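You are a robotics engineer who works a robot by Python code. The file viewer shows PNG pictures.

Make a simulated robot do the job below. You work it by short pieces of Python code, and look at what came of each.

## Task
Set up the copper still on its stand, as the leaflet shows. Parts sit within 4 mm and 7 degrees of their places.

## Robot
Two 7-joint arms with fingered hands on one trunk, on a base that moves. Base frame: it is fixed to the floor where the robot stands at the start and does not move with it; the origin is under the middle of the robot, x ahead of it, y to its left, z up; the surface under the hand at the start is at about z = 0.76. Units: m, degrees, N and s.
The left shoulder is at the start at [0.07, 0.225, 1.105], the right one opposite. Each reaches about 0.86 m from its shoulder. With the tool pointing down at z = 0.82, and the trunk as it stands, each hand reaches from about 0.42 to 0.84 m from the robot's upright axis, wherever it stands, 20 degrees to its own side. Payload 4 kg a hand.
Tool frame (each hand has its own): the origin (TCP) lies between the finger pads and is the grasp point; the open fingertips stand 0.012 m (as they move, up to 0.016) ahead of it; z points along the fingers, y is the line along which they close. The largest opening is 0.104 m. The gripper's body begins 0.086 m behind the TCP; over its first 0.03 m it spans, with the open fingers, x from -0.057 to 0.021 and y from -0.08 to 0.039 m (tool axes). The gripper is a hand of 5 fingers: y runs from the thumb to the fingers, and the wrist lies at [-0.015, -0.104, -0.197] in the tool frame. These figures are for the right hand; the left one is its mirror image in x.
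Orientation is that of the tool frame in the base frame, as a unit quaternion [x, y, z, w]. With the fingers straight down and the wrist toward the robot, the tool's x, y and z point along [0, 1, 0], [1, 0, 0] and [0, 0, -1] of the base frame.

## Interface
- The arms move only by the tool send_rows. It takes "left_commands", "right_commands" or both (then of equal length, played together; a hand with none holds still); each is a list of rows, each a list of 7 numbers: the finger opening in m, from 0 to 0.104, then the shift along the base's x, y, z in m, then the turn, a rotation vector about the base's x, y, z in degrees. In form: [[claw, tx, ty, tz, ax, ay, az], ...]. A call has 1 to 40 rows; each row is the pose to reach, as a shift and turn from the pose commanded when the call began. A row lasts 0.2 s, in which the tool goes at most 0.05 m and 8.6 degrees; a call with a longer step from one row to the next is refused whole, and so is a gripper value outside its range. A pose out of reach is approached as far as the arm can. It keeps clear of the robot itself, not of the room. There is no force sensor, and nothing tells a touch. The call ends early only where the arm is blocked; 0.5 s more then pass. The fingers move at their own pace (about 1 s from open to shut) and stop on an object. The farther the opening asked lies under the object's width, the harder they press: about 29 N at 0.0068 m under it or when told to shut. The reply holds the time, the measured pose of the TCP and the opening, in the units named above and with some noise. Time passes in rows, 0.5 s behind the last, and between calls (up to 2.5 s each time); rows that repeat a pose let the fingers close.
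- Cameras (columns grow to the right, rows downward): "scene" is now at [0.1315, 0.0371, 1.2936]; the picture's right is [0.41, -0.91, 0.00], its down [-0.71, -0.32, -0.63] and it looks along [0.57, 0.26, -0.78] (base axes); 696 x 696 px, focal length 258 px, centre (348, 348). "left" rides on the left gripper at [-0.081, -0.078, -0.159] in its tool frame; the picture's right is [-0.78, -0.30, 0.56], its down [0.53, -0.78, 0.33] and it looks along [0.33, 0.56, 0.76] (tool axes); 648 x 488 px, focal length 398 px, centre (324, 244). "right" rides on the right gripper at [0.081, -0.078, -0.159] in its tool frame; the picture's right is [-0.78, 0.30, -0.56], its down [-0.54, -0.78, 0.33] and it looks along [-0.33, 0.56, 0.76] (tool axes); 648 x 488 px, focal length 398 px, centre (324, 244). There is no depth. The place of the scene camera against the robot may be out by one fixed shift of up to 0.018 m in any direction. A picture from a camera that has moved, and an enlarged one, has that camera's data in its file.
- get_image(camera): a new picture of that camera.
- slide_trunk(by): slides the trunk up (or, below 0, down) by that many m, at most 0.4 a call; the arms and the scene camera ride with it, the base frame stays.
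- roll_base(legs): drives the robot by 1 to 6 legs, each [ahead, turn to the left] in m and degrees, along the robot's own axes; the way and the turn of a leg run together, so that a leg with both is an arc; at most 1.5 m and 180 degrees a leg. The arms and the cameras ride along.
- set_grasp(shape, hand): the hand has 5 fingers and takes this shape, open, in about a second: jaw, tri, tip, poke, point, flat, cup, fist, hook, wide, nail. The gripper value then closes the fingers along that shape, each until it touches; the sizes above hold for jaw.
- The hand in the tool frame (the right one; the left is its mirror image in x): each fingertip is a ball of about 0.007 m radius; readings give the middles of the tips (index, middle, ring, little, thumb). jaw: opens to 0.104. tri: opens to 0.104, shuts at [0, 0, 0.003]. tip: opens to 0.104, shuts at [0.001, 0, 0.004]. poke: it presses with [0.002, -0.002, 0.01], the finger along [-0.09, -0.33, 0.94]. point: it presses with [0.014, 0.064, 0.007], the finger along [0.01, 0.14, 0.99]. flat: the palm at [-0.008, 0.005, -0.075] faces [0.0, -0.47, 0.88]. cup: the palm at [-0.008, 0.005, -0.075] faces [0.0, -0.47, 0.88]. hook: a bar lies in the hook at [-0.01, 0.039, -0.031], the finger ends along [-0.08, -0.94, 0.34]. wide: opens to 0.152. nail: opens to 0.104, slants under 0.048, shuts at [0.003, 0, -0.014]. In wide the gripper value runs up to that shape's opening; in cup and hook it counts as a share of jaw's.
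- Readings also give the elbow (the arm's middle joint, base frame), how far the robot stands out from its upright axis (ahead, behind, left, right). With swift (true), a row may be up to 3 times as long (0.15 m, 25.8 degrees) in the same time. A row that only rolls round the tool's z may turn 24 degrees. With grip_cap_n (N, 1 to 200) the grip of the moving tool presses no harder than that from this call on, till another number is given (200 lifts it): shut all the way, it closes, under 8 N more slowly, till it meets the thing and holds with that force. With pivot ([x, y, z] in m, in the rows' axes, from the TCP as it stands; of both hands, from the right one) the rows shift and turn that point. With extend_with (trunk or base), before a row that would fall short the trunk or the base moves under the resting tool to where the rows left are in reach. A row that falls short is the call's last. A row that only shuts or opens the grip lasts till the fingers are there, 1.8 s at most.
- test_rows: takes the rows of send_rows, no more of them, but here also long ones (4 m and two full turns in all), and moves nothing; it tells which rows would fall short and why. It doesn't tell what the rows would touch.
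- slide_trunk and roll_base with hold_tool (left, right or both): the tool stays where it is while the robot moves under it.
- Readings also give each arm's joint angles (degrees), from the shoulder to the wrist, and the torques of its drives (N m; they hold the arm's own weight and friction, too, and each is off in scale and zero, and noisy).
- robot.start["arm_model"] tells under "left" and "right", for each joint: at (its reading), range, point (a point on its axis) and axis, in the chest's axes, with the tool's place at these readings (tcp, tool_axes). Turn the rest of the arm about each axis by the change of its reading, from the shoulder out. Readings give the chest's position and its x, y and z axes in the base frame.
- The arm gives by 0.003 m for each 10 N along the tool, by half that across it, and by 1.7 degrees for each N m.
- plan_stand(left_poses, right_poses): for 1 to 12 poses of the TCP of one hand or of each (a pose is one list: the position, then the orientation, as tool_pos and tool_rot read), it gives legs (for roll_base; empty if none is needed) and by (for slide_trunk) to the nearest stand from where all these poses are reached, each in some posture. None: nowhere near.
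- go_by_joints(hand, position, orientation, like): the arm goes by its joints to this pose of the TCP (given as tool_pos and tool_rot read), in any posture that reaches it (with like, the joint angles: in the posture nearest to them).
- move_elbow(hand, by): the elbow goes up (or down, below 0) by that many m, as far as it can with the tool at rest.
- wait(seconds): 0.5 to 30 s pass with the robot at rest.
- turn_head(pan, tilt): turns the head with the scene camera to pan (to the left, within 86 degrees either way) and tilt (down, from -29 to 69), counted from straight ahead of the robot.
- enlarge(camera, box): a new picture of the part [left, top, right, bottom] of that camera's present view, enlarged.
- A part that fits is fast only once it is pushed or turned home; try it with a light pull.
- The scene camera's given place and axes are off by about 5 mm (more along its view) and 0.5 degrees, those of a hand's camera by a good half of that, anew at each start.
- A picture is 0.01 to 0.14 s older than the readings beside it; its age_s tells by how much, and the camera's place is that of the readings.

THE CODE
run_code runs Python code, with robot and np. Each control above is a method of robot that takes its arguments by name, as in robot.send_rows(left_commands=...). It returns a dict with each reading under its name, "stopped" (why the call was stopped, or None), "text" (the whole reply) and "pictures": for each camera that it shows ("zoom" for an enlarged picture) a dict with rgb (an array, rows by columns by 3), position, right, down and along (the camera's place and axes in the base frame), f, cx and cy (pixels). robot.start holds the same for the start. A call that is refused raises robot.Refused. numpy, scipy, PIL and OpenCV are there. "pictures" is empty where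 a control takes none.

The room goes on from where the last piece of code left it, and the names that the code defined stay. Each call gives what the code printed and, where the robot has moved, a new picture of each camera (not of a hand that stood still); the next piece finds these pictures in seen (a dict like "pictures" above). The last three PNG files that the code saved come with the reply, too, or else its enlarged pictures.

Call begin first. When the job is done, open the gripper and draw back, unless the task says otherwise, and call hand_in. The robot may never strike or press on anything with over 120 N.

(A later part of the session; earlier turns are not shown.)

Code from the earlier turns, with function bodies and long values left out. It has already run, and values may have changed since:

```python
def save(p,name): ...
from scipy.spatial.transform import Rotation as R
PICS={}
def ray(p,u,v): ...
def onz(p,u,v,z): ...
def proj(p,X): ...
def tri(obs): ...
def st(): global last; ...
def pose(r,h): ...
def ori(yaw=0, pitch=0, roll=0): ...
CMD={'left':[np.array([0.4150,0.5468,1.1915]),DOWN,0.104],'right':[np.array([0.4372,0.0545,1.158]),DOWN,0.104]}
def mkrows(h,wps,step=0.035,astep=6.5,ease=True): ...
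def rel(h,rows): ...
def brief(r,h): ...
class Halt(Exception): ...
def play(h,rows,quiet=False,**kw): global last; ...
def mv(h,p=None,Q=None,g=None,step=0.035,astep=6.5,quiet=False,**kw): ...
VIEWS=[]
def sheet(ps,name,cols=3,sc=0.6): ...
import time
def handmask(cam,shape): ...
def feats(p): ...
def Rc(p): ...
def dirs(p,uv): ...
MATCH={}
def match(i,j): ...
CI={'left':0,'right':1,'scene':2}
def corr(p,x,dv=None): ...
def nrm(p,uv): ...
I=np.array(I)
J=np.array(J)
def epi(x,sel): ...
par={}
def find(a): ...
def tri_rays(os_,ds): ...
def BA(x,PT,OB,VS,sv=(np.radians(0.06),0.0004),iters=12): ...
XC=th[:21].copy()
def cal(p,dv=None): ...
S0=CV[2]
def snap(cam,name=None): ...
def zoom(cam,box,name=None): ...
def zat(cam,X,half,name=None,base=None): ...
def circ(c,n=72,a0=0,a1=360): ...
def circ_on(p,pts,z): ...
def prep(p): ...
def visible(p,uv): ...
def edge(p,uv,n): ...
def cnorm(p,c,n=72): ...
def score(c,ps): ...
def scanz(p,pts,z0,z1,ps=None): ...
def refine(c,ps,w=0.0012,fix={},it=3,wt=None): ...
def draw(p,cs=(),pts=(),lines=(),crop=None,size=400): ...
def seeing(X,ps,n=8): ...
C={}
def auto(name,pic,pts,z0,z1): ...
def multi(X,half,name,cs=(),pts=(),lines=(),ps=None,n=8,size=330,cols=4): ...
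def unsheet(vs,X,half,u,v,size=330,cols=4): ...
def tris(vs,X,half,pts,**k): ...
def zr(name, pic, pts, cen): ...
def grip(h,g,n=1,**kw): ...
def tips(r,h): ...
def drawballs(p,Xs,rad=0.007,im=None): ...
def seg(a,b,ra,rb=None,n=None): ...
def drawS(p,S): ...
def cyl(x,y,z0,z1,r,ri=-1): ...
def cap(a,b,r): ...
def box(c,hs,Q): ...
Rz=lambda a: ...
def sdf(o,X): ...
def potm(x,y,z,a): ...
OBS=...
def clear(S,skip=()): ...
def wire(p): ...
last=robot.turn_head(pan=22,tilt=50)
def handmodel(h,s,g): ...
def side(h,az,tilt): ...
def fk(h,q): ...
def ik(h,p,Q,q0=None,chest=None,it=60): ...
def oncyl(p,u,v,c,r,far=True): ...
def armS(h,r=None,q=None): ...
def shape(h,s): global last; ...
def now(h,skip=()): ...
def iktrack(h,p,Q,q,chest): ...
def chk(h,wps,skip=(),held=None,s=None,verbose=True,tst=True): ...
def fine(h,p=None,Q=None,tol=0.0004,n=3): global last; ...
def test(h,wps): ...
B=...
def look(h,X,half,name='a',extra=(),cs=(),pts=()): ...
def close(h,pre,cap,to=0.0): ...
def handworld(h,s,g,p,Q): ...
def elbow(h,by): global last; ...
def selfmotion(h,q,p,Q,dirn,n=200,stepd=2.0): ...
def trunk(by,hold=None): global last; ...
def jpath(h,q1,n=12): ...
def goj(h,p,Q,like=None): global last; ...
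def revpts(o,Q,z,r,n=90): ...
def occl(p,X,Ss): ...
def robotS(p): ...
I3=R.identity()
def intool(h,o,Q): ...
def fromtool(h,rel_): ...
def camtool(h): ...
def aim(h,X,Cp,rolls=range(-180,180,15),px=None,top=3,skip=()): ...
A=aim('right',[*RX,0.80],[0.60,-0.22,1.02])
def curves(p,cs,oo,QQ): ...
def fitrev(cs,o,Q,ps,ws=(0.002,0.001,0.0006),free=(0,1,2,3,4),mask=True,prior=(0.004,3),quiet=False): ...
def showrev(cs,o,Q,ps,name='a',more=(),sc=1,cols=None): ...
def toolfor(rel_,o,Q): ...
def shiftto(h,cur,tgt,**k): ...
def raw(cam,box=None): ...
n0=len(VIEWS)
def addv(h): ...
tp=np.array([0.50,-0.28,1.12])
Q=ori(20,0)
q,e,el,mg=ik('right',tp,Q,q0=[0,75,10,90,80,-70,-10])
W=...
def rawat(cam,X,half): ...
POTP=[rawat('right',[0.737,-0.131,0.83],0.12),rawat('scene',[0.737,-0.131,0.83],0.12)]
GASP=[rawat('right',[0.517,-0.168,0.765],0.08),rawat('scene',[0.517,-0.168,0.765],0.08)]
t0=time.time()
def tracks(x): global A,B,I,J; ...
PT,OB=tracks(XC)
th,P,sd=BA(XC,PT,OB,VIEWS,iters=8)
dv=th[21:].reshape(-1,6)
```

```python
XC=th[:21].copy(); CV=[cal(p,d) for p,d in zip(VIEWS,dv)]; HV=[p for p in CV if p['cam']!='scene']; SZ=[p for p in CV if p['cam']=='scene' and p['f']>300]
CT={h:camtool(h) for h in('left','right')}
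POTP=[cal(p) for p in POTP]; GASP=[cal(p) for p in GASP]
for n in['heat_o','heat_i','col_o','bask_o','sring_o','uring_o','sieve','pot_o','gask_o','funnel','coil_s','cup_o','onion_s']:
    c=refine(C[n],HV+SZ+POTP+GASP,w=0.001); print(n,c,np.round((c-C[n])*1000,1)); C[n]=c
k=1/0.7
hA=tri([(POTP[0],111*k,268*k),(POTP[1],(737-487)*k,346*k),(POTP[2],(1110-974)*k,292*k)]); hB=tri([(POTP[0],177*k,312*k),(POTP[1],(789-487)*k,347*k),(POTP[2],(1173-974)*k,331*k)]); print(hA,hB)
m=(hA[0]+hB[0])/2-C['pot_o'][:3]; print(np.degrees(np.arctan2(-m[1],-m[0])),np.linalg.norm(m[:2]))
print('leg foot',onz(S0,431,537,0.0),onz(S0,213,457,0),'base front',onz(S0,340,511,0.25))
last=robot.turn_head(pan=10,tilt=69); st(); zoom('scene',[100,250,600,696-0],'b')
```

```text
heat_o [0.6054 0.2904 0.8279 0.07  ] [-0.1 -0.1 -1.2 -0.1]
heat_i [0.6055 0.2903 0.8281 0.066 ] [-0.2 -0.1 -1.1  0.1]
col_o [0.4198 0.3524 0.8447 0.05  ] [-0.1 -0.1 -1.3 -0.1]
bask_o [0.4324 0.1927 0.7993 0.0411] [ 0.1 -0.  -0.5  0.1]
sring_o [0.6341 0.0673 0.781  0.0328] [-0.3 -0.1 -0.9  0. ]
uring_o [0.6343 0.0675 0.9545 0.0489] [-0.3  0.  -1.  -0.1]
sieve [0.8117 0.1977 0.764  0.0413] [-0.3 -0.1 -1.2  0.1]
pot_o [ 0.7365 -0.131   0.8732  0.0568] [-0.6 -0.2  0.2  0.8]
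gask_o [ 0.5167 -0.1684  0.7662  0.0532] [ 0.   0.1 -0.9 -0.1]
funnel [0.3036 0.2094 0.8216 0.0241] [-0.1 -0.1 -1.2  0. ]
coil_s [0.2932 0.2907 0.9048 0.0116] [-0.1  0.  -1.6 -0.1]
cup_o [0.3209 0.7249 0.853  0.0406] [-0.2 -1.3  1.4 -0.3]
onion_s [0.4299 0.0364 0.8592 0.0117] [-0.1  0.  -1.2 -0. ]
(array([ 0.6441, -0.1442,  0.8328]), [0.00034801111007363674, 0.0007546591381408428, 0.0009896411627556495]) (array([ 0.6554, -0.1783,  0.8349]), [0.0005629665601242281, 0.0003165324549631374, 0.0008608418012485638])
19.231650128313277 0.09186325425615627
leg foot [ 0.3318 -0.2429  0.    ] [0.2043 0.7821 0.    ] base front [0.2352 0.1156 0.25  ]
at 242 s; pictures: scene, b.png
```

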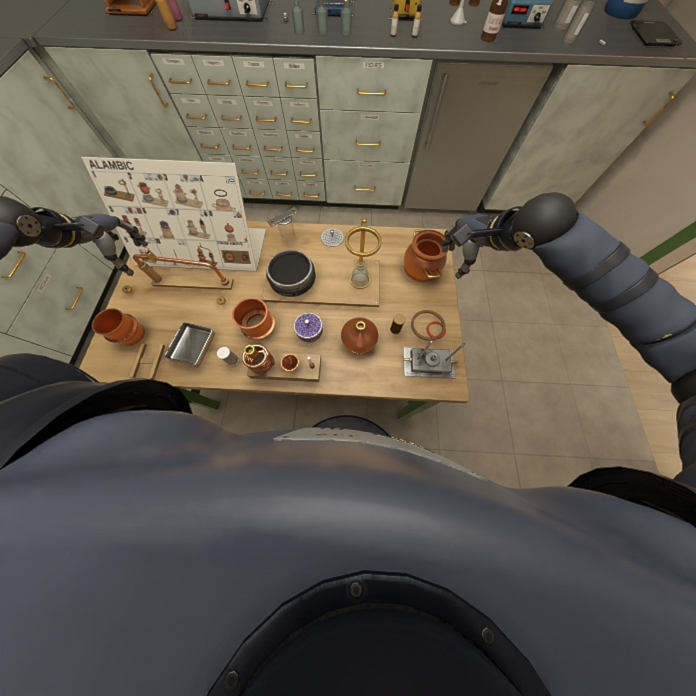

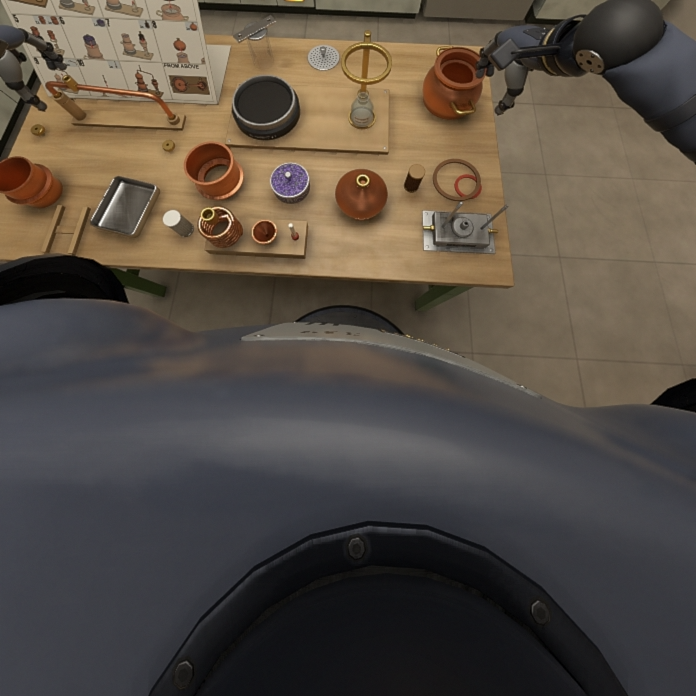

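```python
ZT=0.760; ZB=0.775; HX=np.array([0.6054,0.2903]); RX=np.array([0.6342,0.0674])
_fk=fk
def CHR(r=None):
    M=np.array((r or last)['chest axes']).T; U,_,Vt=np.linalg.svd(M); return U@Vt
CHOV=None
def fk(h,q,r=None):
    t,Rm,pts,axs=_fk(h,q); M=CHR(r) if CHOV is None else CHOV; return M@t,M@Rm,pts@M.T,axs@M.T
def armS(h,r=None,q=None):
    r=r or last; ch=np.array(r['chest position']); t,Rm,pts,axs=fk(h,r[h+'_joint angles'] if q is None else q,r); pts=pts+ch
    return np.vstack([seg(pts[1],pts[3],0.06),seg(pts[3],pts[5],0.062,0.046)])
def resync():
    st()
    for h in CMD: CMD[h][0],CMD[h][1]=pose(last,h)
def turn(a,ahead=0.0):
    global last
    last=robot.roll_base(legs=[[ahead,a]]); print(last['stopped']); resync(); print(last['robot x, y, heading'],last['chest position'],last['chest axes'])
mv('left',[0.42,0.50,1.15],ori(0,0)); mv('right',[0.58,-0.25,1.12],ori(0,0))
turn(15)
last=robot.turn_head(pan=0,tilt=52); st()
def mapcheck(names=('heat_o','uring_o','bask_o','col_o','onion_s','sieve','coil_s','funnel'),cam='scene'):
    b=snap(cam); out=[]
    for n in names:
        p=zat(cam,C[n][:3],0.08,base=b); c=refine(C[n],[p],w=0.003,fix={2:C[n][2],3:C[n][3]},it=2); c=refine(c,[p],w=0.001,fix={2:C[n][2],3:C[n][3]},it=2); print(n,np.round((c-C[n])[:2]*1000,1)); out.append(p)
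    return out
ps=mapcheck(); sheet([draw(p,[C[n] for n in('heat_o','uring_o','bask_o','col_o','onion_s','sieve','coil_s','funnel')]) for p in ps[:3]],'a',sc=0.7)
```

```text
left pos [0.4198 0.5014 1.149 ] err mm [-0.2  1.4 -1. ] deg [ 0.16 -0.16  0.32] gap 0.0723 q [-44.8, 72.3, 59.1, 114.6, 77.2, -70.1, 10.0] trunk 1.3256 stop None
right pos [ 0.5807 -0.2507  1.1203] err mm [ 0.7 -0.7  0.3] deg [ 0.16 -0.16 -0.  ] gap 0.0604 q [58.8, 51.3, -50.8, 108.5, 48.7, -82.5, 45.5] trunk 1.3256 stop None
None
[-0.0034, -0.0021, 14.7] [0.0005, -0.0001, 1.3263] [[0.9663, 0.2574, -0.0001], [-0.2574, 0.9663, -0.0002], [0.0, 0.0002, 1.0]]
heat_o [-1.7 -1.1]
uring_o [-1.7 -1.3]
bask_o [-1.8 -1.1]
col_o [-1.8 -1.1]
onion_s [-1.8 -1.2]
sieve [-1.7 -1.1]
coil_s [-1.8 -1. ]
funnel [ 0.  -0.3]
at 250 s; pictures: scene, right, left, a.png
```

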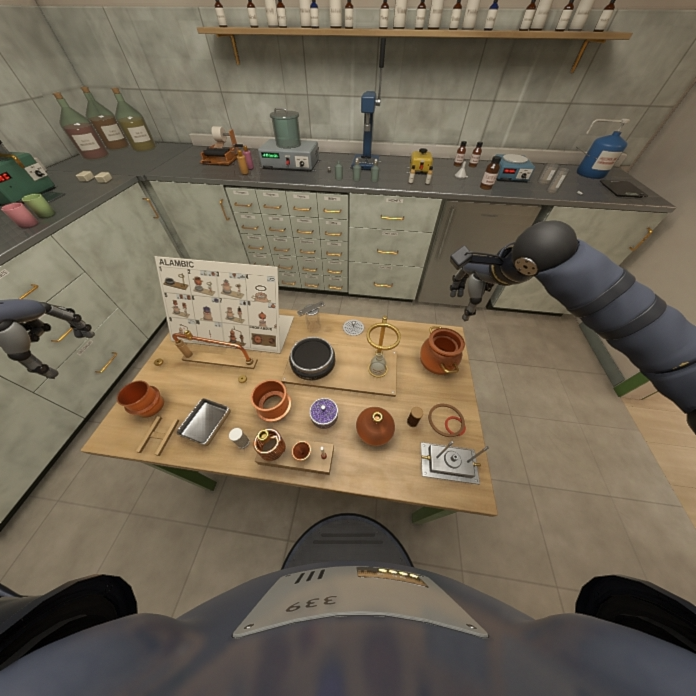

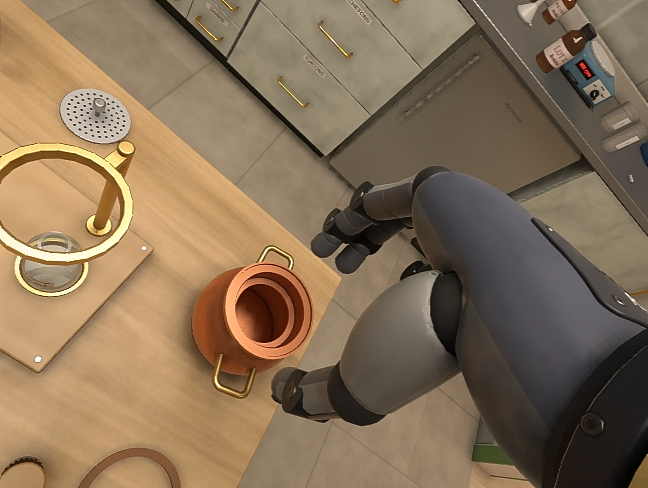

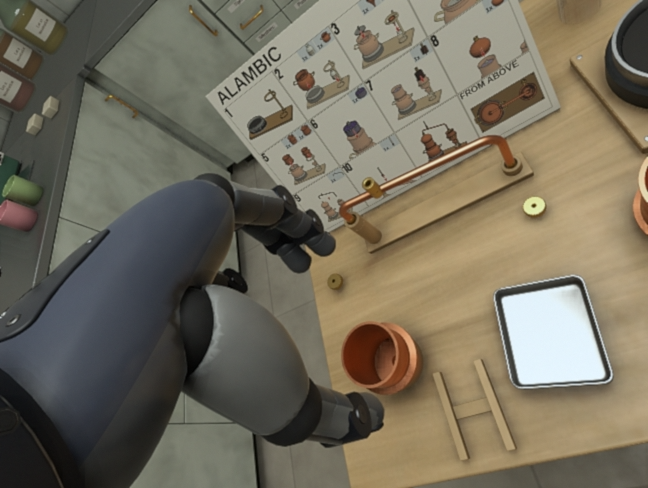

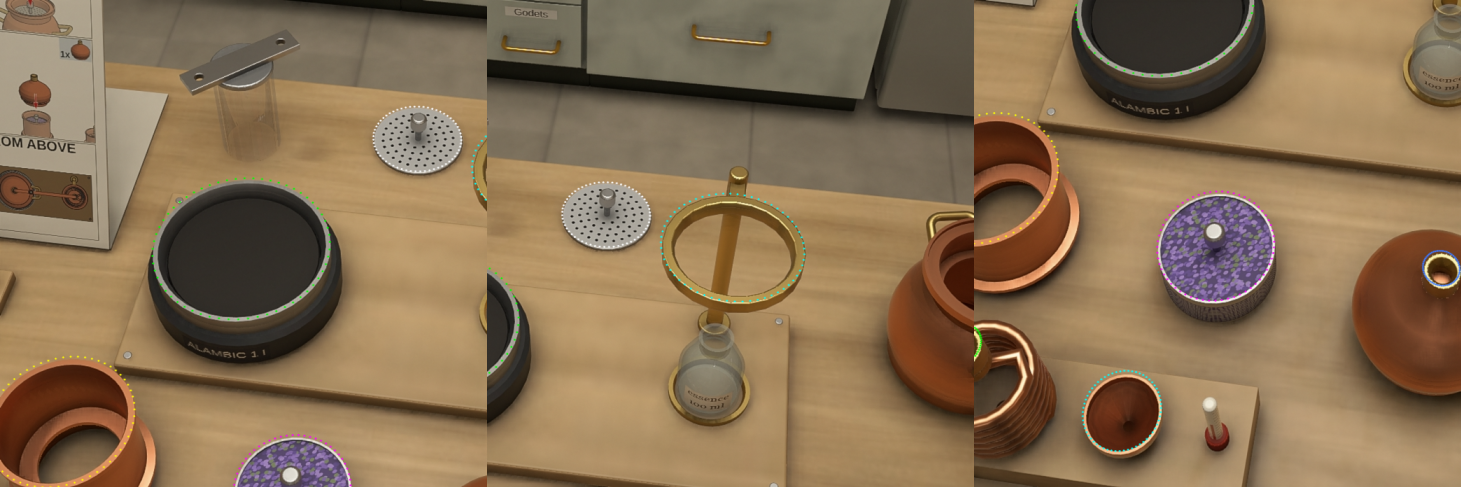

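```python
def corr(p,x,dv=None):
    k=CI[p['cam']]; M=Rc(p); U,_,Vt=np.linalg.svd(M); M=U@Vt
    o=np.array(p['position'])+M@x[6*k+3:6*k+6]
    if k==2: o=o+x[18:21]
    M=M@R.from_rotvec(x[6*k:6*k+3]).as_matrix()
    if dv is not None: M=R.from_rotvec(dv[:3]).as_matrix()@M; o=o+dv[3:]
    return o,M
ps=mapcheck(('heat_o','uring_o','col_o'))
POTP+= [zat('right',[0.737,-0.131,0.83],0.11),zat('scene',[0.737,-0.131,0.83],0.11)]
PP=POTP+[PICS['s_pot']]
for n,c in dict(pot_o=[0.7365,-0.131,0.872,0.056],pot_lip=[0.7365,-0.131,0.872,0.0545],pot_i=[0.7365,-0.131,0.869,0.0443],pot_ledge_i=[0.7365,-0.131,0.850,0.0355]).items():
    C[n]=refine(c,PP[:5],w=0.0008); print(n,C[n])
sheet([draw(p,[C[n] for n in('pot_o','pot_lip','pot_i','pot_ledge_i')]+[[0.7365,-0.131,0.864,0.056],[0.7365,-0.131,0.761,0.062]]) for p in(PP[0],PP[3],PP[4],PP[5])],'a',cols=2,sc=1)
```

```text
heat_o [0.3 0.1]
uring_o [ 0.3 -0.1]
col_o [0.1 0.1]
pot_o [ 0.7373 -0.1312  0.871   0.0558]
pot_lip [ 0.736  -0.1309  0.874   0.0542]
pot_i [ 0.7358 -0.131   0.8713  0.0447]
pot_ledge_i [ 0.7359 -0.1309  0.8495  0.0356]
at 250 s; pictures: a.png
```

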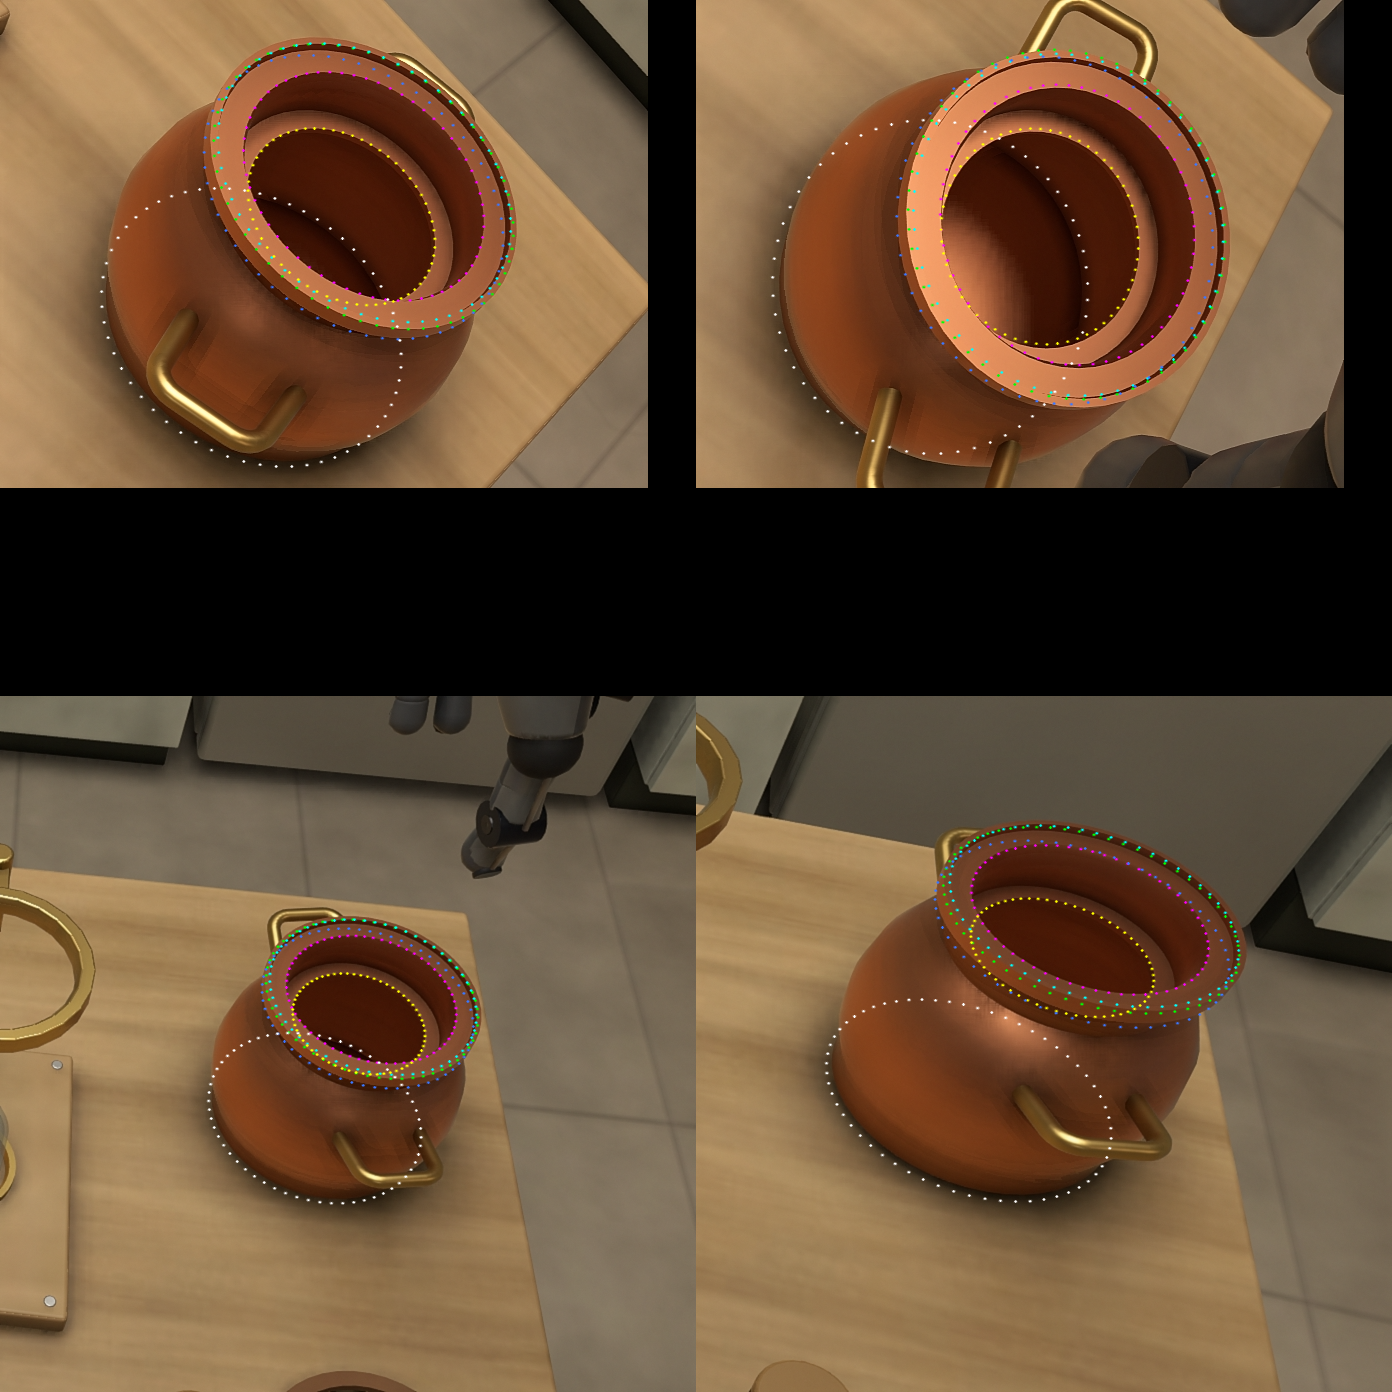

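```python
PX=np.array([0.7360,-0.1310]); POT=[(0.114,0.0542,'far'),(0.114,0.0565,'all'),(0.111,0.0447,'all'),(0.0895,0.0356,'far'),(0.002,0.060,'near')]
o,Q=fitrev(POT,[*PX,ZT],I3,PP[:5],ws=(0.0007,0.0005),free=(0,1,2)); PX=o[:2]
OBS['pot']=potm(*PX,ZT,19.2)
trunk(-0.08)
shape('right','wide'); grip('right',0.14)
y0=-20; Qp=ori(y0); Qh=ori(y0+78.1); off=np.array([-0.005,0,0])
pp=np.r_[PX,0.865]-Qp.apply(off); ph=np.r_[HX,0.865+0.057]-Qh.apply(off)
def potS(): 
    S=[[0.045*np.cos(a),0.045*np.sin(a),z,0.027] for a in np.radians(np.arange(0,360,30)) for z in(0.02,0.05)]+[[s_*0.088,t*0.016,0.073,0.01] for s_ in(1,-1) for t in(1,0,-1)]
    return np.array(S)
S=potS(); S[:,:3]=Qp.inv().apply(Rz(19.2).apply(S[:,:3])+np.r_[PX,ZT]-pp)
chk('right',[(pp+[0,0,0.10],Qp,None),(pp,None,None)])
chk('right',[(pp+[0,0,0.10],Qp,None),(pp,None,0.11),(pp+[0,0,0.24],None,None),([0.62,0.08,1.105],ori(30),None),(ph+[0,0,0.18],Qh,None),(ph+[0,0,0.03],None,None)],skip=['pot'],held=S)
```

```text
fit [ 0.7359 -0.1309  0.7601] axis [0. 0. 1.] tilt 0.0 n 1204 inl 0.88
left pos [0.2765 0.593  1.0687] err mm [-0.4  1.4 -1.3] deg [0. 0. 0.] gap 0.0723 q [-44.9, 72.2, 59.2, 114.7, 77.2, -70.2, 9.9] trunk 1.2462 stop None
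right pos [ 0.6251 -0.0932  1.0399] err mm [ 0.6 -2.2 -0.6] deg [0. 0. 0.] gap 0.0604 q [58.7, 51.2, -50.7, 108.5, 48.7, -82.6, 45.4] trunk 1.2462 stop None
[ 0.738 -0.126  0.965] hand [(99, 'pot'), (114, 'uring'), (160, 'post')] arm [(157, 'fixture')] held [] ik 0.0 [ 60  37 -55  77  30 -84  65]
[ 0.738 -0.126  0.865] hand [(15, 'pot'), (65, 'uring'), (86, 'post')] arm [(110, 'fixture')] held [] ik 0.0 [ 53  33 -58  69  24 -72  69]
every row is in reach
[ 0.738 -0.126  0.965] hand [(114, 'uring'), (160, 'post'), (194, 'bottle')] arm [(157, 'fixture')] held [(47, 'uring'), (92, 'post')] ik 0.0 [ 60  37 -55  77  30 -84  65]
[ 0.738 -0.126  0.865] hand [(65, 'uring'), (86, 'post'), (96, 'table')] arm [(110, 'fixture')] held [(-8, 'table'), (73, 'board')] ik 0.0 [ 53  33 -58  69  24 -72  69]
[ 0.738 -0.126  1.105] hand [(82, 'uring'), (100, 'post'), (116, 'table')] arm [(120, 'fixture')] held [(12, 'table'), (76, 'board')] ik 0.0 [ 74  36 -52  79  36 -97  59]
[0.62  0.08  1.105] hand [(132, 'post'), (140, 'uring'), (249, 'bottle')] arm [(188, 'fixture')] held [(33, 'post'), (37, 'uring')] ik 0.0 [ 73  26 -55  94  50 -89  39]
[0.601 0.293 1.102] hand [(140, 'post'), (142, 'uring'), (162, 'leaflet')] arm [(189, 'fixture')] held [(36, 'uring'), (38, 'post')] ik 0.0 [ 81  -6 -59  54  58 -72   9]
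[0.601 0.293 0.952] hand [(98, 'jar'), (107, 'leaflet'), (115, 'heater')] arm [(153, 'uring')] held [(16, 'heater'), (52, 'jar')] ik 0.0 [ 68  -5 -65  51  52 -58   7]
every row is in reach
at 254 s; pictures: scene, right, left
```

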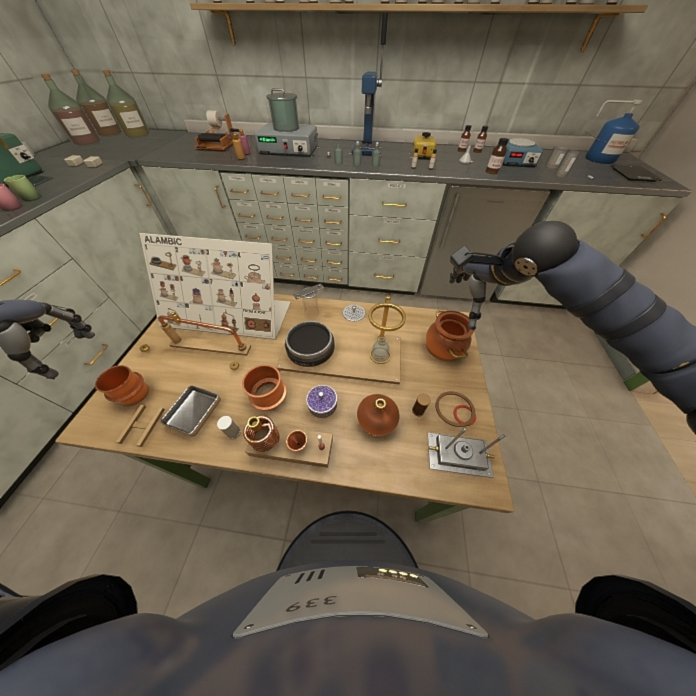

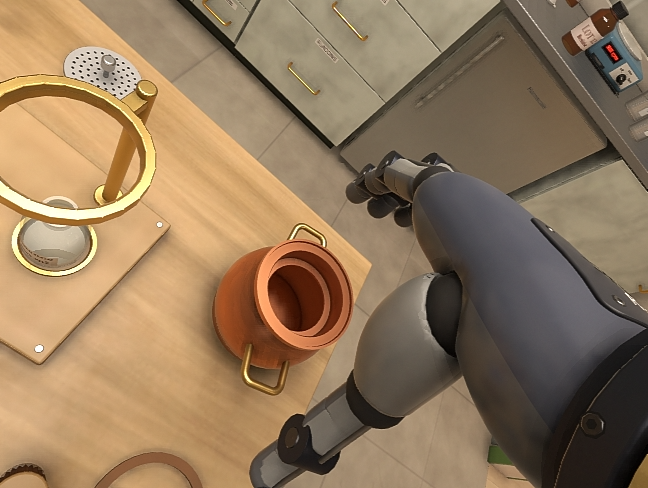

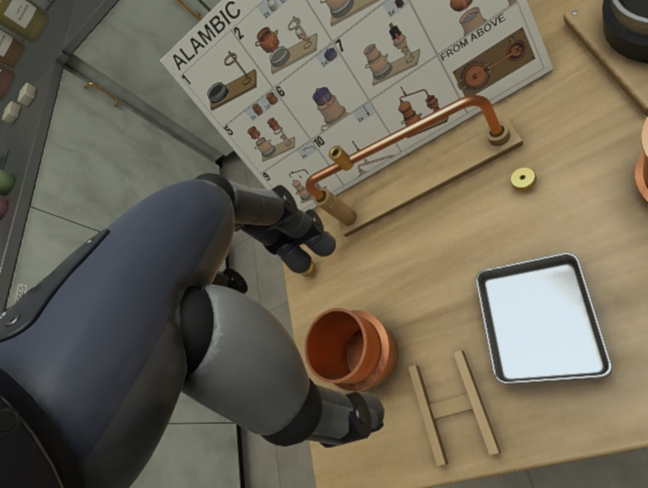

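```python
mv('right',pp+[0,0,0.10],Qp); st(); now('right')
mv('right',pp+[0,0,0.03],step=0.02); mv('right',pp,step=0.01); grip('right',0.124); st(); brief(last,'right'); print(tips(last,'right'))
T=tips(last,'right'); print(np.hypot(*(T[:,:2]-PX).T))
ps=look('right',[*PX,0.86],0.09)
```

```text
right pos [ 0.7387 -0.128   0.9641] err mm [ 1.1 -1.8 -0.9] deg [0.   0.   0.05] gap 0.1398 q [59.7, 36.4, -53.7, 77.4, 29.0, -84.0, 64.4] trunk 1.2462 stop None
right hand [(98, 'pot'), (116, 'uring'), (165, 'post'), (194, 'bottle')] arm [(154, 'fixture'), (195, 'uring')] elbow [0.4087, -0.3158, 1.1166]
right pos [ 0.7387 -0.1273  0.8955] err mm [ 1.1 -1.1  0.5] deg [0.   0.   0.05] gap 0.1398 q [54.8, 34.6, -56.2, 72.2, 25.7, -75.9, 67.2] trunk 1.2464 stop None
right pos [ 0.7376 -0.1274  0.8641] err mm [-0.  -1.2 -0.9] deg [-0.16  0.03  0.21] gap 0.1398 q [52.6, 33.3, -56.6, 69.4, 23.9, -72.3, 68.1] trunk 1.2464 stop None
right pos [ 0.7376 -0.1276  0.8642] err mm [-0.  -1.4 -0.8] deg [-0.16  0.03  0.21] gap 0.1239 q [52.6, 33.4, -56.6, 69.4, 23.9, -72.3, 68.1] trunk 1.2464 stop None
[[ 0.805  -0.1463  0.8662]
 [ 0.7991 -0.1617  0.8669]
 [ 0.7936 -0.177   0.8701]
 [ 0.7853 -0.1909  0.8903]
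 [ 0.673  -0.1043  0.8682]]
[0.0708 0.0703 0.0738 0.0777 0.0683]
at 262 s; pictures: scene, right, a.png
```

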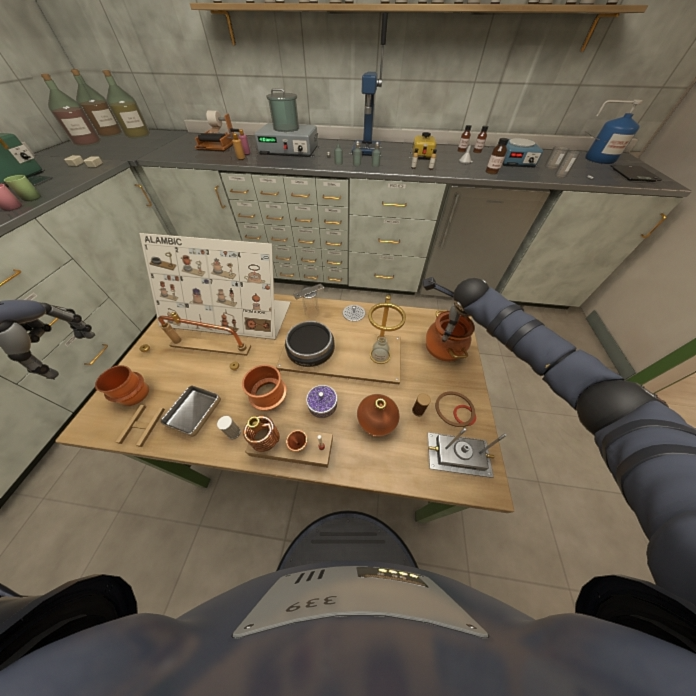

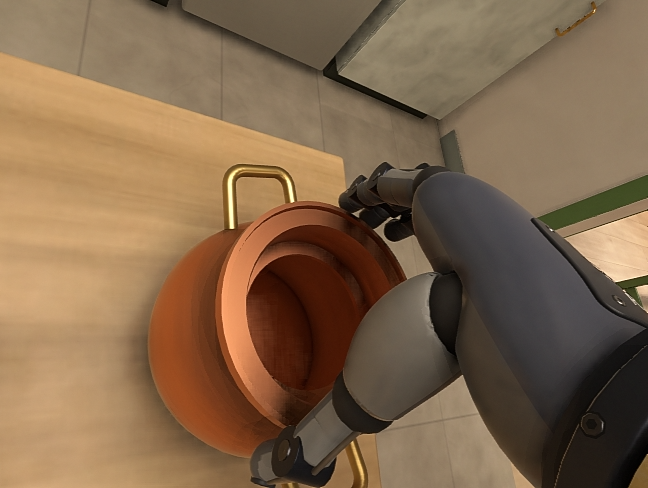

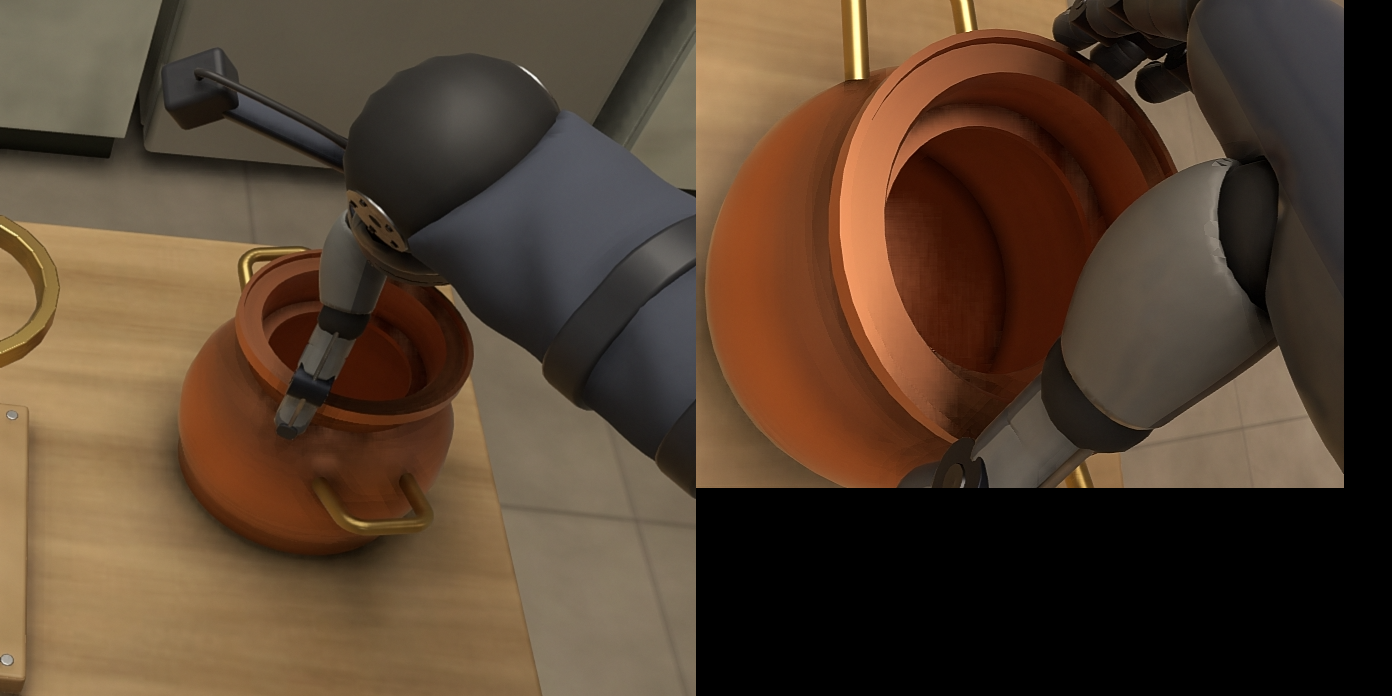

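```python
G=intool('right',np.r_[PX,ZT],Rz(19.2))
close('right',0.116,29)
T=tips(last,'right'); print(T,np.hypot(*(T[:,:2]-PX).T)); tq0=last['right_joint torques']
mv('right',CMD['right'][0]+[0,0,0.014],step=0.004); st(); print(last['right_fingertips'],tq0,last['right_joint torques'])
o,Q=fromtool('right',G); print(o)
ps=[zat(c,o+[0,0,0.08],0.11) for c in('scene','right')]
o,Q=fitrev(POT,o,Q,ps,ws=(0.002,0.001,0.0006)); showrev(POT,o,Q,ps)
```

```text
right pos [ 0.7365 -0.1279  0.8648] err mm [-1.1 -1.7 -0.2] deg [0.34 0.52 0.21] gap 0.1007 q [52.7, 33.3, -56.3, 69.0, 24.8, -72.3, 67.4] trunk 1.2464 stop None
[[0.0054, 0.0647, -0.0006], [-0.0102, 0.0596, 0.0025], [-0.0278, 0.0603, 0.0006], [-0.0431, 0.0547, -0.0181], [0.0003, -0.0587, 0.0003]]
[[ 0.7992 -0.1447  0.8647]
 [ 0.7891 -0.1577  0.8617]
 [ 0.7838 -0.1745  0.8635]
 [ 0.7735 -0.1871  0.8822]
 [ 0.6814 -0.1077  0.8651]] [0.0648 0.0595 0.0647 0.0676 0.0593]
right pos [ 0.7403 -0.1267  0.8762] err mm [ 2.7 -0.5 -2.8] deg [ 0.03  0.16 -0.04] gap 0.0299 q [53.5, 33.6, -56.0, 70.3, 24.6, -73.9, 67.3] trunk 1.2453 stop None
[[0.0061, 0.0118, 0.0021], [-0.0115, 0.0108, 0.0019], [-0.0261, 0.0498, 0.0008], [-0.0434, 0.0124, -0.0119], [0.002, 0.0035, -0.004]] [18.46, 3.21, 6.03, 1.29, -1.1, 0.49, 0.02] [16.01, 2.77, 4.66, 2.81, 0.0, -0.15, 0.01]
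[ 0.7371 -0.1303  0.7745]
fit [ 0.7363 -0.1313  0.7732] axis [0.0111 0.0031 0.9999] tilt 0.66 n 122 inl 0.69
at 268 s; pictures: scene, right, a.png
```

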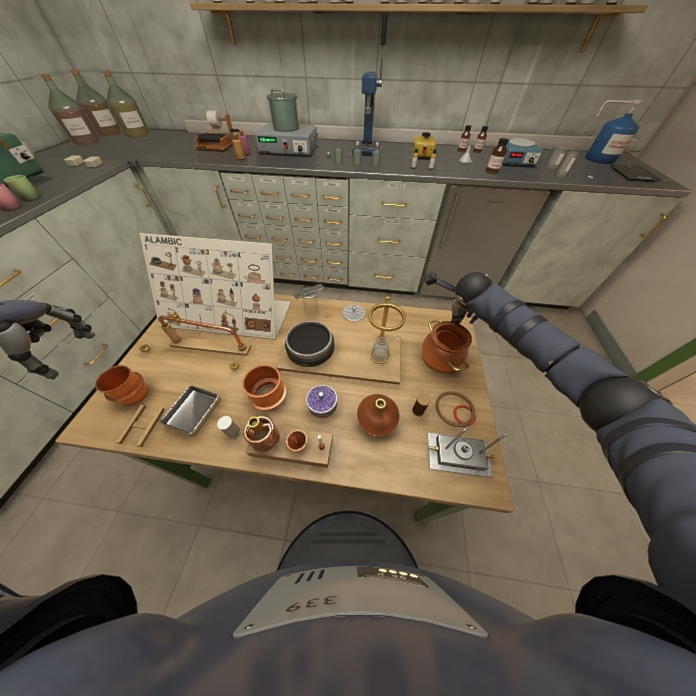

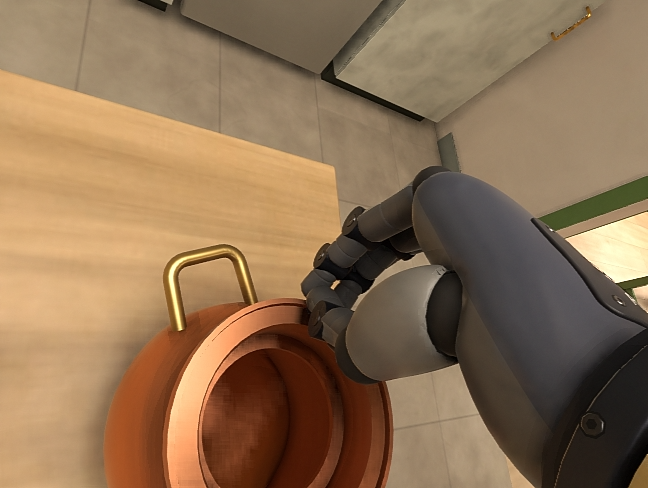

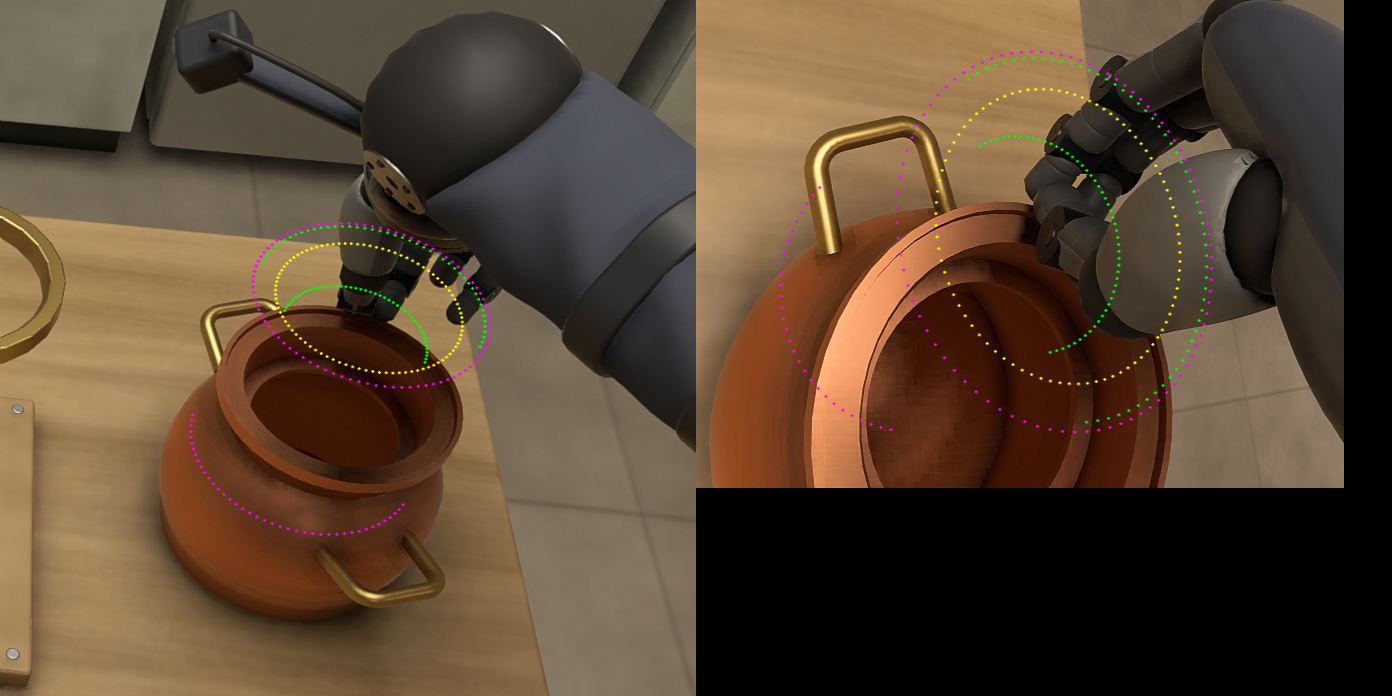

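```python
mv('right',CMD['right'][0]+[0.004,0,0.04],step=0.008); grip('right',0.10); mv('right',[0.62,-0.22,1.02],ori(0)); st()
ps=[zat(c,[0.69,-0.12,0.83],0.12) for c in('scene','right')]
best=max(((score(np.array([x_,y_,0.8711,0.0447]),ps)+score(np.array([x_,y_,0.874,0.0565]),ps),x_,y_) for x_ in np.arange(0.67,0.72,0.001) for y_ in np.arange(-0.135,-0.10,0.001))); print(best)
o,Q=fitrev(POT,[best[1],best[2],ZT],I3,ps,ws=(0.001,0.0006)); showrev(POT,o,Q,ps)
```

```text
right pos [ 0.7411 -0.127   0.9175] err mm [-0.5 -0.8 -1.5] deg [-0.16  0.03  0.05] gap 0.0 q [56.8, 35.1, -55.9, 73.3, 27.1, -78.1, 66.2] trunk 1.2457 stop None
right pos [ 0.6198 -0.2212  1.0214] err mm [-0.2 -1.2  1.4] deg [ 0.   -0.16  0.  ] gap 0.0968 q [50.2, 69.1, -47.2, 112.0, 50.1, -76.3, 53.1] trunk 1.2445 stop None
(np.float64(9.868529694440227), np.float64(0.687), np.float64(-0.122))
fit [ 0.6885 -0.1224  0.7589] axis [-0.0049 -0.0005  1.    ] tilt 0.28 n 597 inl 0.9
at 276 s; pictures: scene, right, a.png
```

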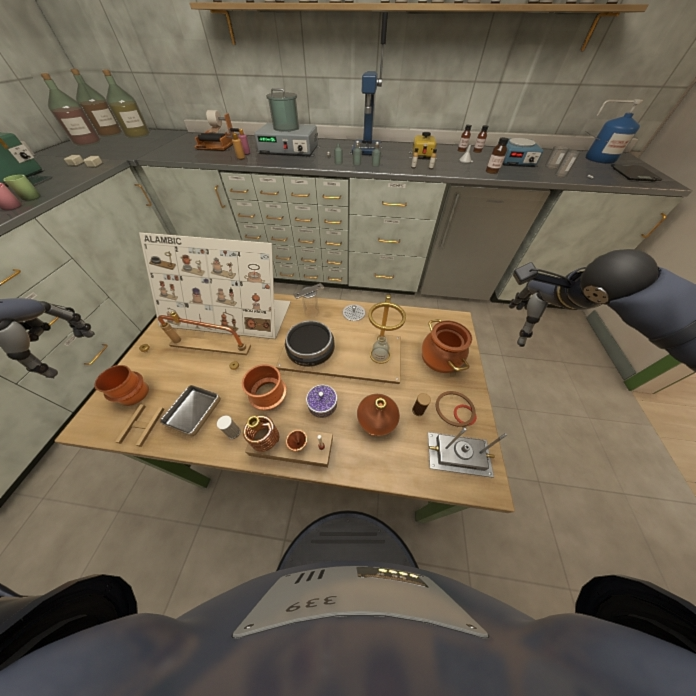

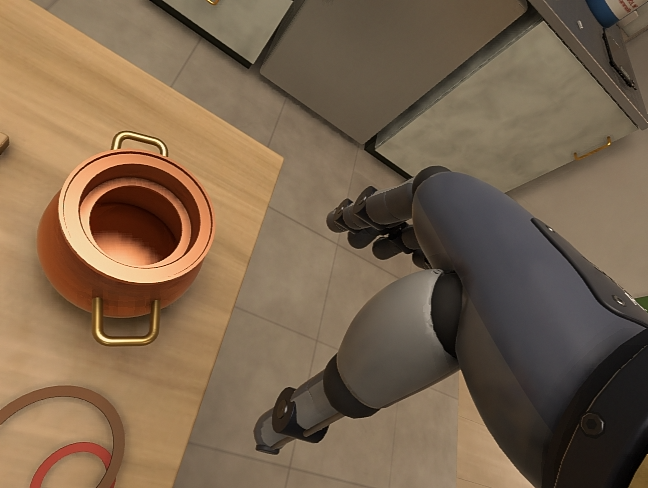

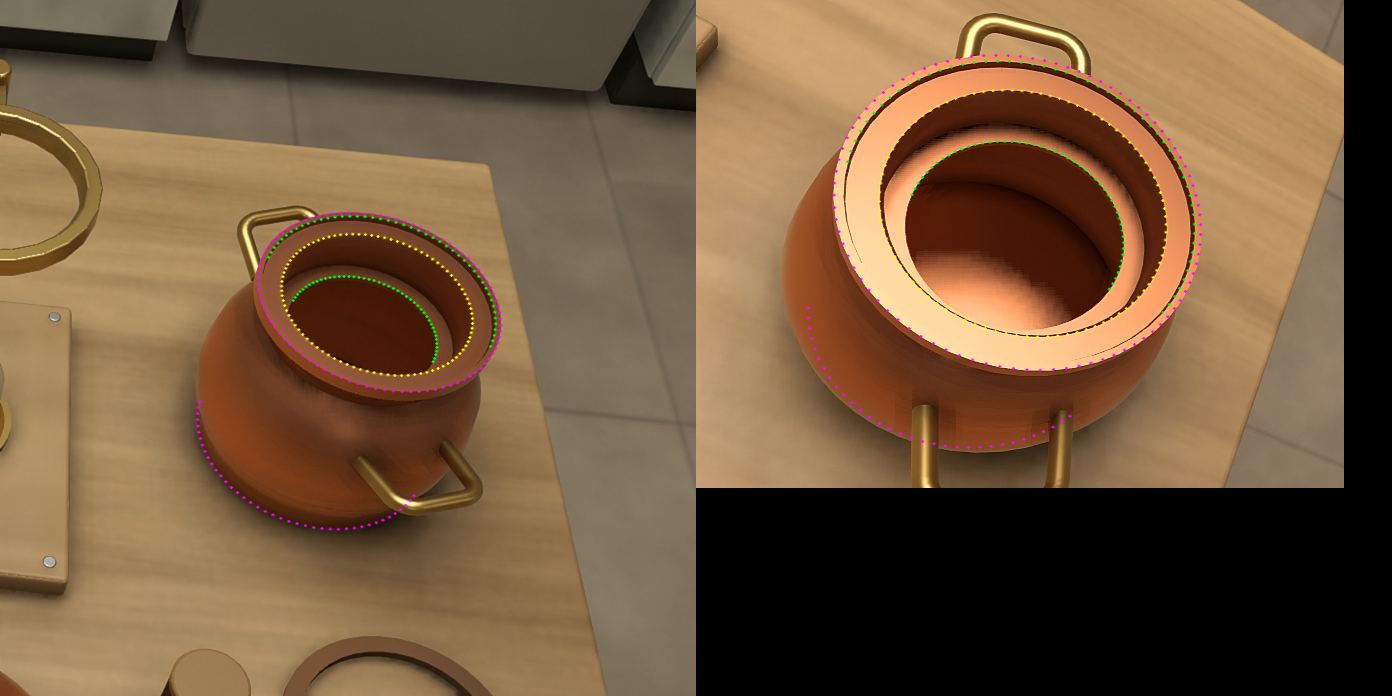

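```python
PX0=PX.copy(); PX=np.array([0.6880,-0.1224]); PP2=ps
def handleaz(p,uv,cen,z):
    X=np.array([onz(p,u,v,z) for u,v in uv]); d=X[1]-X[0]; m=X.mean(0)[:2]-cen[:2]
    return round(np.degrees(np.arctan2(m[1],m[0]))%180,1),round((np.degrees(np.arctan2(d[1],d[0]))+90)%180,1),round(np.linalg.norm(m),4)
print(handleaz(ps[0],[(407,507),(477,494)],PX,0.833),handleaz(ps[0],[(245,220),(301,210)],PX,0.833),handleaz(ps[1],[(984-696,19),(1076-696,41)],PX,0.833))
prof=[(0.866,0.0565),(0.853,0.047),(0.845,0.053),(0.835,0.061),(0.82,0.068),(0.80,0.0705)]
p=PICS['s_pot']; p2=dict(p); 
a=draw(p,[[*PX0,z+0.001,r] for z,r in prof],crop=(np.r_[PX0,0.84],0.09),size=700); b=draw(p,crop=(np.r_[PX0,0.84],0.09),size=700)
b=np.clip((b/255.)**0.6*255,0,255).astype(np.uint8)
sheet([a,b],'a',cols=2,sc=1)
```

```text
(np.float64(27.8), np.float64(27.0), np.float64(0.092)) (np.float64(27.3), np.float64(28.5), np.float64(0.096)) (np.float64(26.9), np.float64(28.2), np.float64(0.0949))
at 276 s; pictures: a.png
```

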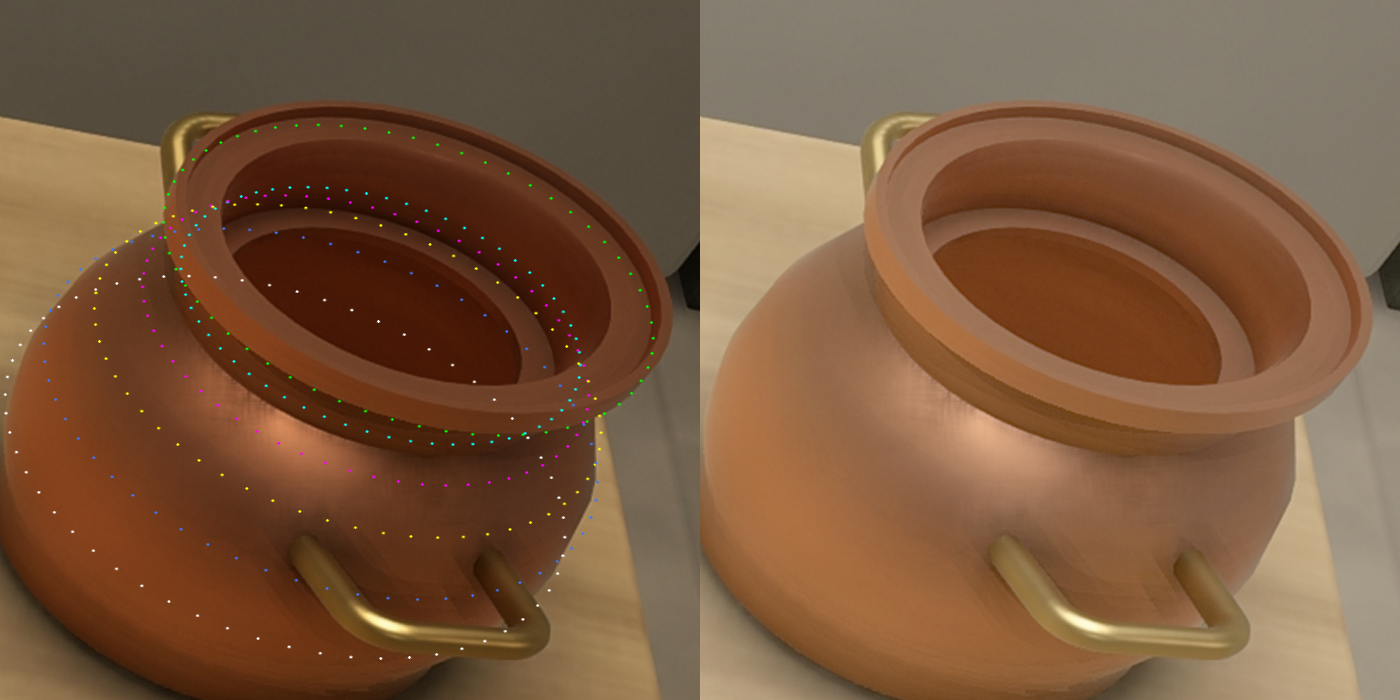

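```python
OBS['pot']=potm(*PX,ZT,27.5)
shape('right','tri'); grip('right',0.045)
y0=-15; Qp=ori(y0,22); Qh=ori(y0+69.85,22)
pp=np.r_[PX,0.8633]-Rz(y0).apply([0.0468,0,0]); ph=np.r_[HX,0.8633+0.057]-Rz(y0+69.85).apply([0.0468,0,0])
S=potS(); S[:,:3]=Qp.inv().apply(Rz(27.5).apply(S[:,:3])+np.r_[PX,ZT]-pp); SP=S
chk('right',[(pp+[0,0,0.10],Qp,None),(pp,None,None)])
chk('right',[(pp+[0,0,0.10],Qp,None),(pp,None,0.005),(pp+[0,0,0.25],None,None),([0.58,0.06,1.115],ori(25,22),None),(ph+[0,0,0.19],Qh,None),(ph+[0,0,0.03],None,None)],skip=['pot'],held=S)
chk('left',[([0.50,0.33,1.12],ori(-30),None),([0.54,0.17,1.04],ori(-75,15),None)])
```

```text
[ 0.643 -0.11   0.963] hand [(72, 'pot'), (110, 'uring'), (157, 'brown')] arm [(117, 'fixture')] held [] ik 0.0 [ 46  45 -60 112   2 -90  83]
[ 0.643 -0.11   0.863] hand [(7, 'pot'), (52, 'uring'), (81, 'table')] arm [(53, 'fixture')] held [] ik 0.0 [ 38  42 -65 101  -7 -81  91]
every row is in reach
[ 0.643 -0.11   0.963] hand [(110, 'uring'), (157, 'brown'), (163, 'fixture')] arm [(117, 'fixture')] held [(82, 'uring'), (92, 'table')] ik 0.0 [ 46  45 -60 112   2 -90  83]
[ 0.643 -0.11   0.863] hand [(52, 'uring'), (84, 'fixture'), (88, 'table')] arm [(53, 'fixture')] held [(-8, 'table'), (58, 'board')] ik 0.0 [ 38  42 -65 101  -7 -81  91]
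[ 0.643 -0.11   1.113] hand [(61, 'uring'), (98, 'fixture'), (108, 'table')] arm [(66, 'fixture')] held [(11, 'table'), (62, 'board')] ik 0.0 [  61   45  -52  117   17 -104   71]
[0.58  0.06  1.115] hand [(146, 'uring'), (177, 'post'), (255, 'bottle')] arm [(164, 'fixture')] held [(45, 'post'), (48, 'uring')] ik 0.0 [ 63  36 -56 121  27 -84  56]
[0.578 0.252 1.11 ] hand [(145, 'uring'), (176, 'post'), (254, 'bottle')] arm [(153, 'fixture')] held [(47, 'uring'), (49, 'post')] ik 0.0 [ 70  14 -62  92  42 -60  31]
[0.578 0.252 0.95 ] hand [(90, 'uring'), (108, 'heater'), (152, 'post')] arm [(85, 'fixture')] held [(16, 'heater'), (52, 'jar')] ik 0.0 [ 55  15 -68  85  28 -44  32]
every row is in reach
[0.5  0.33 1.12] hand [(229, 'cup'), (240, 'coil'), (243, 'col')] arm [(377, 'coil')] held [] ik 0.0 [-55 131  55 100 113 -43  -4]
[0.54 0.17 1.04] hand [(97, 'uring'), (162, 'post'), (194, 'heater')] arm [(323, 'leaflet')] held [] ik 0.0921 [-66 147  57  83 164 -41 -80]
every row is in reach
at 278 s; pictures: scene, right
```

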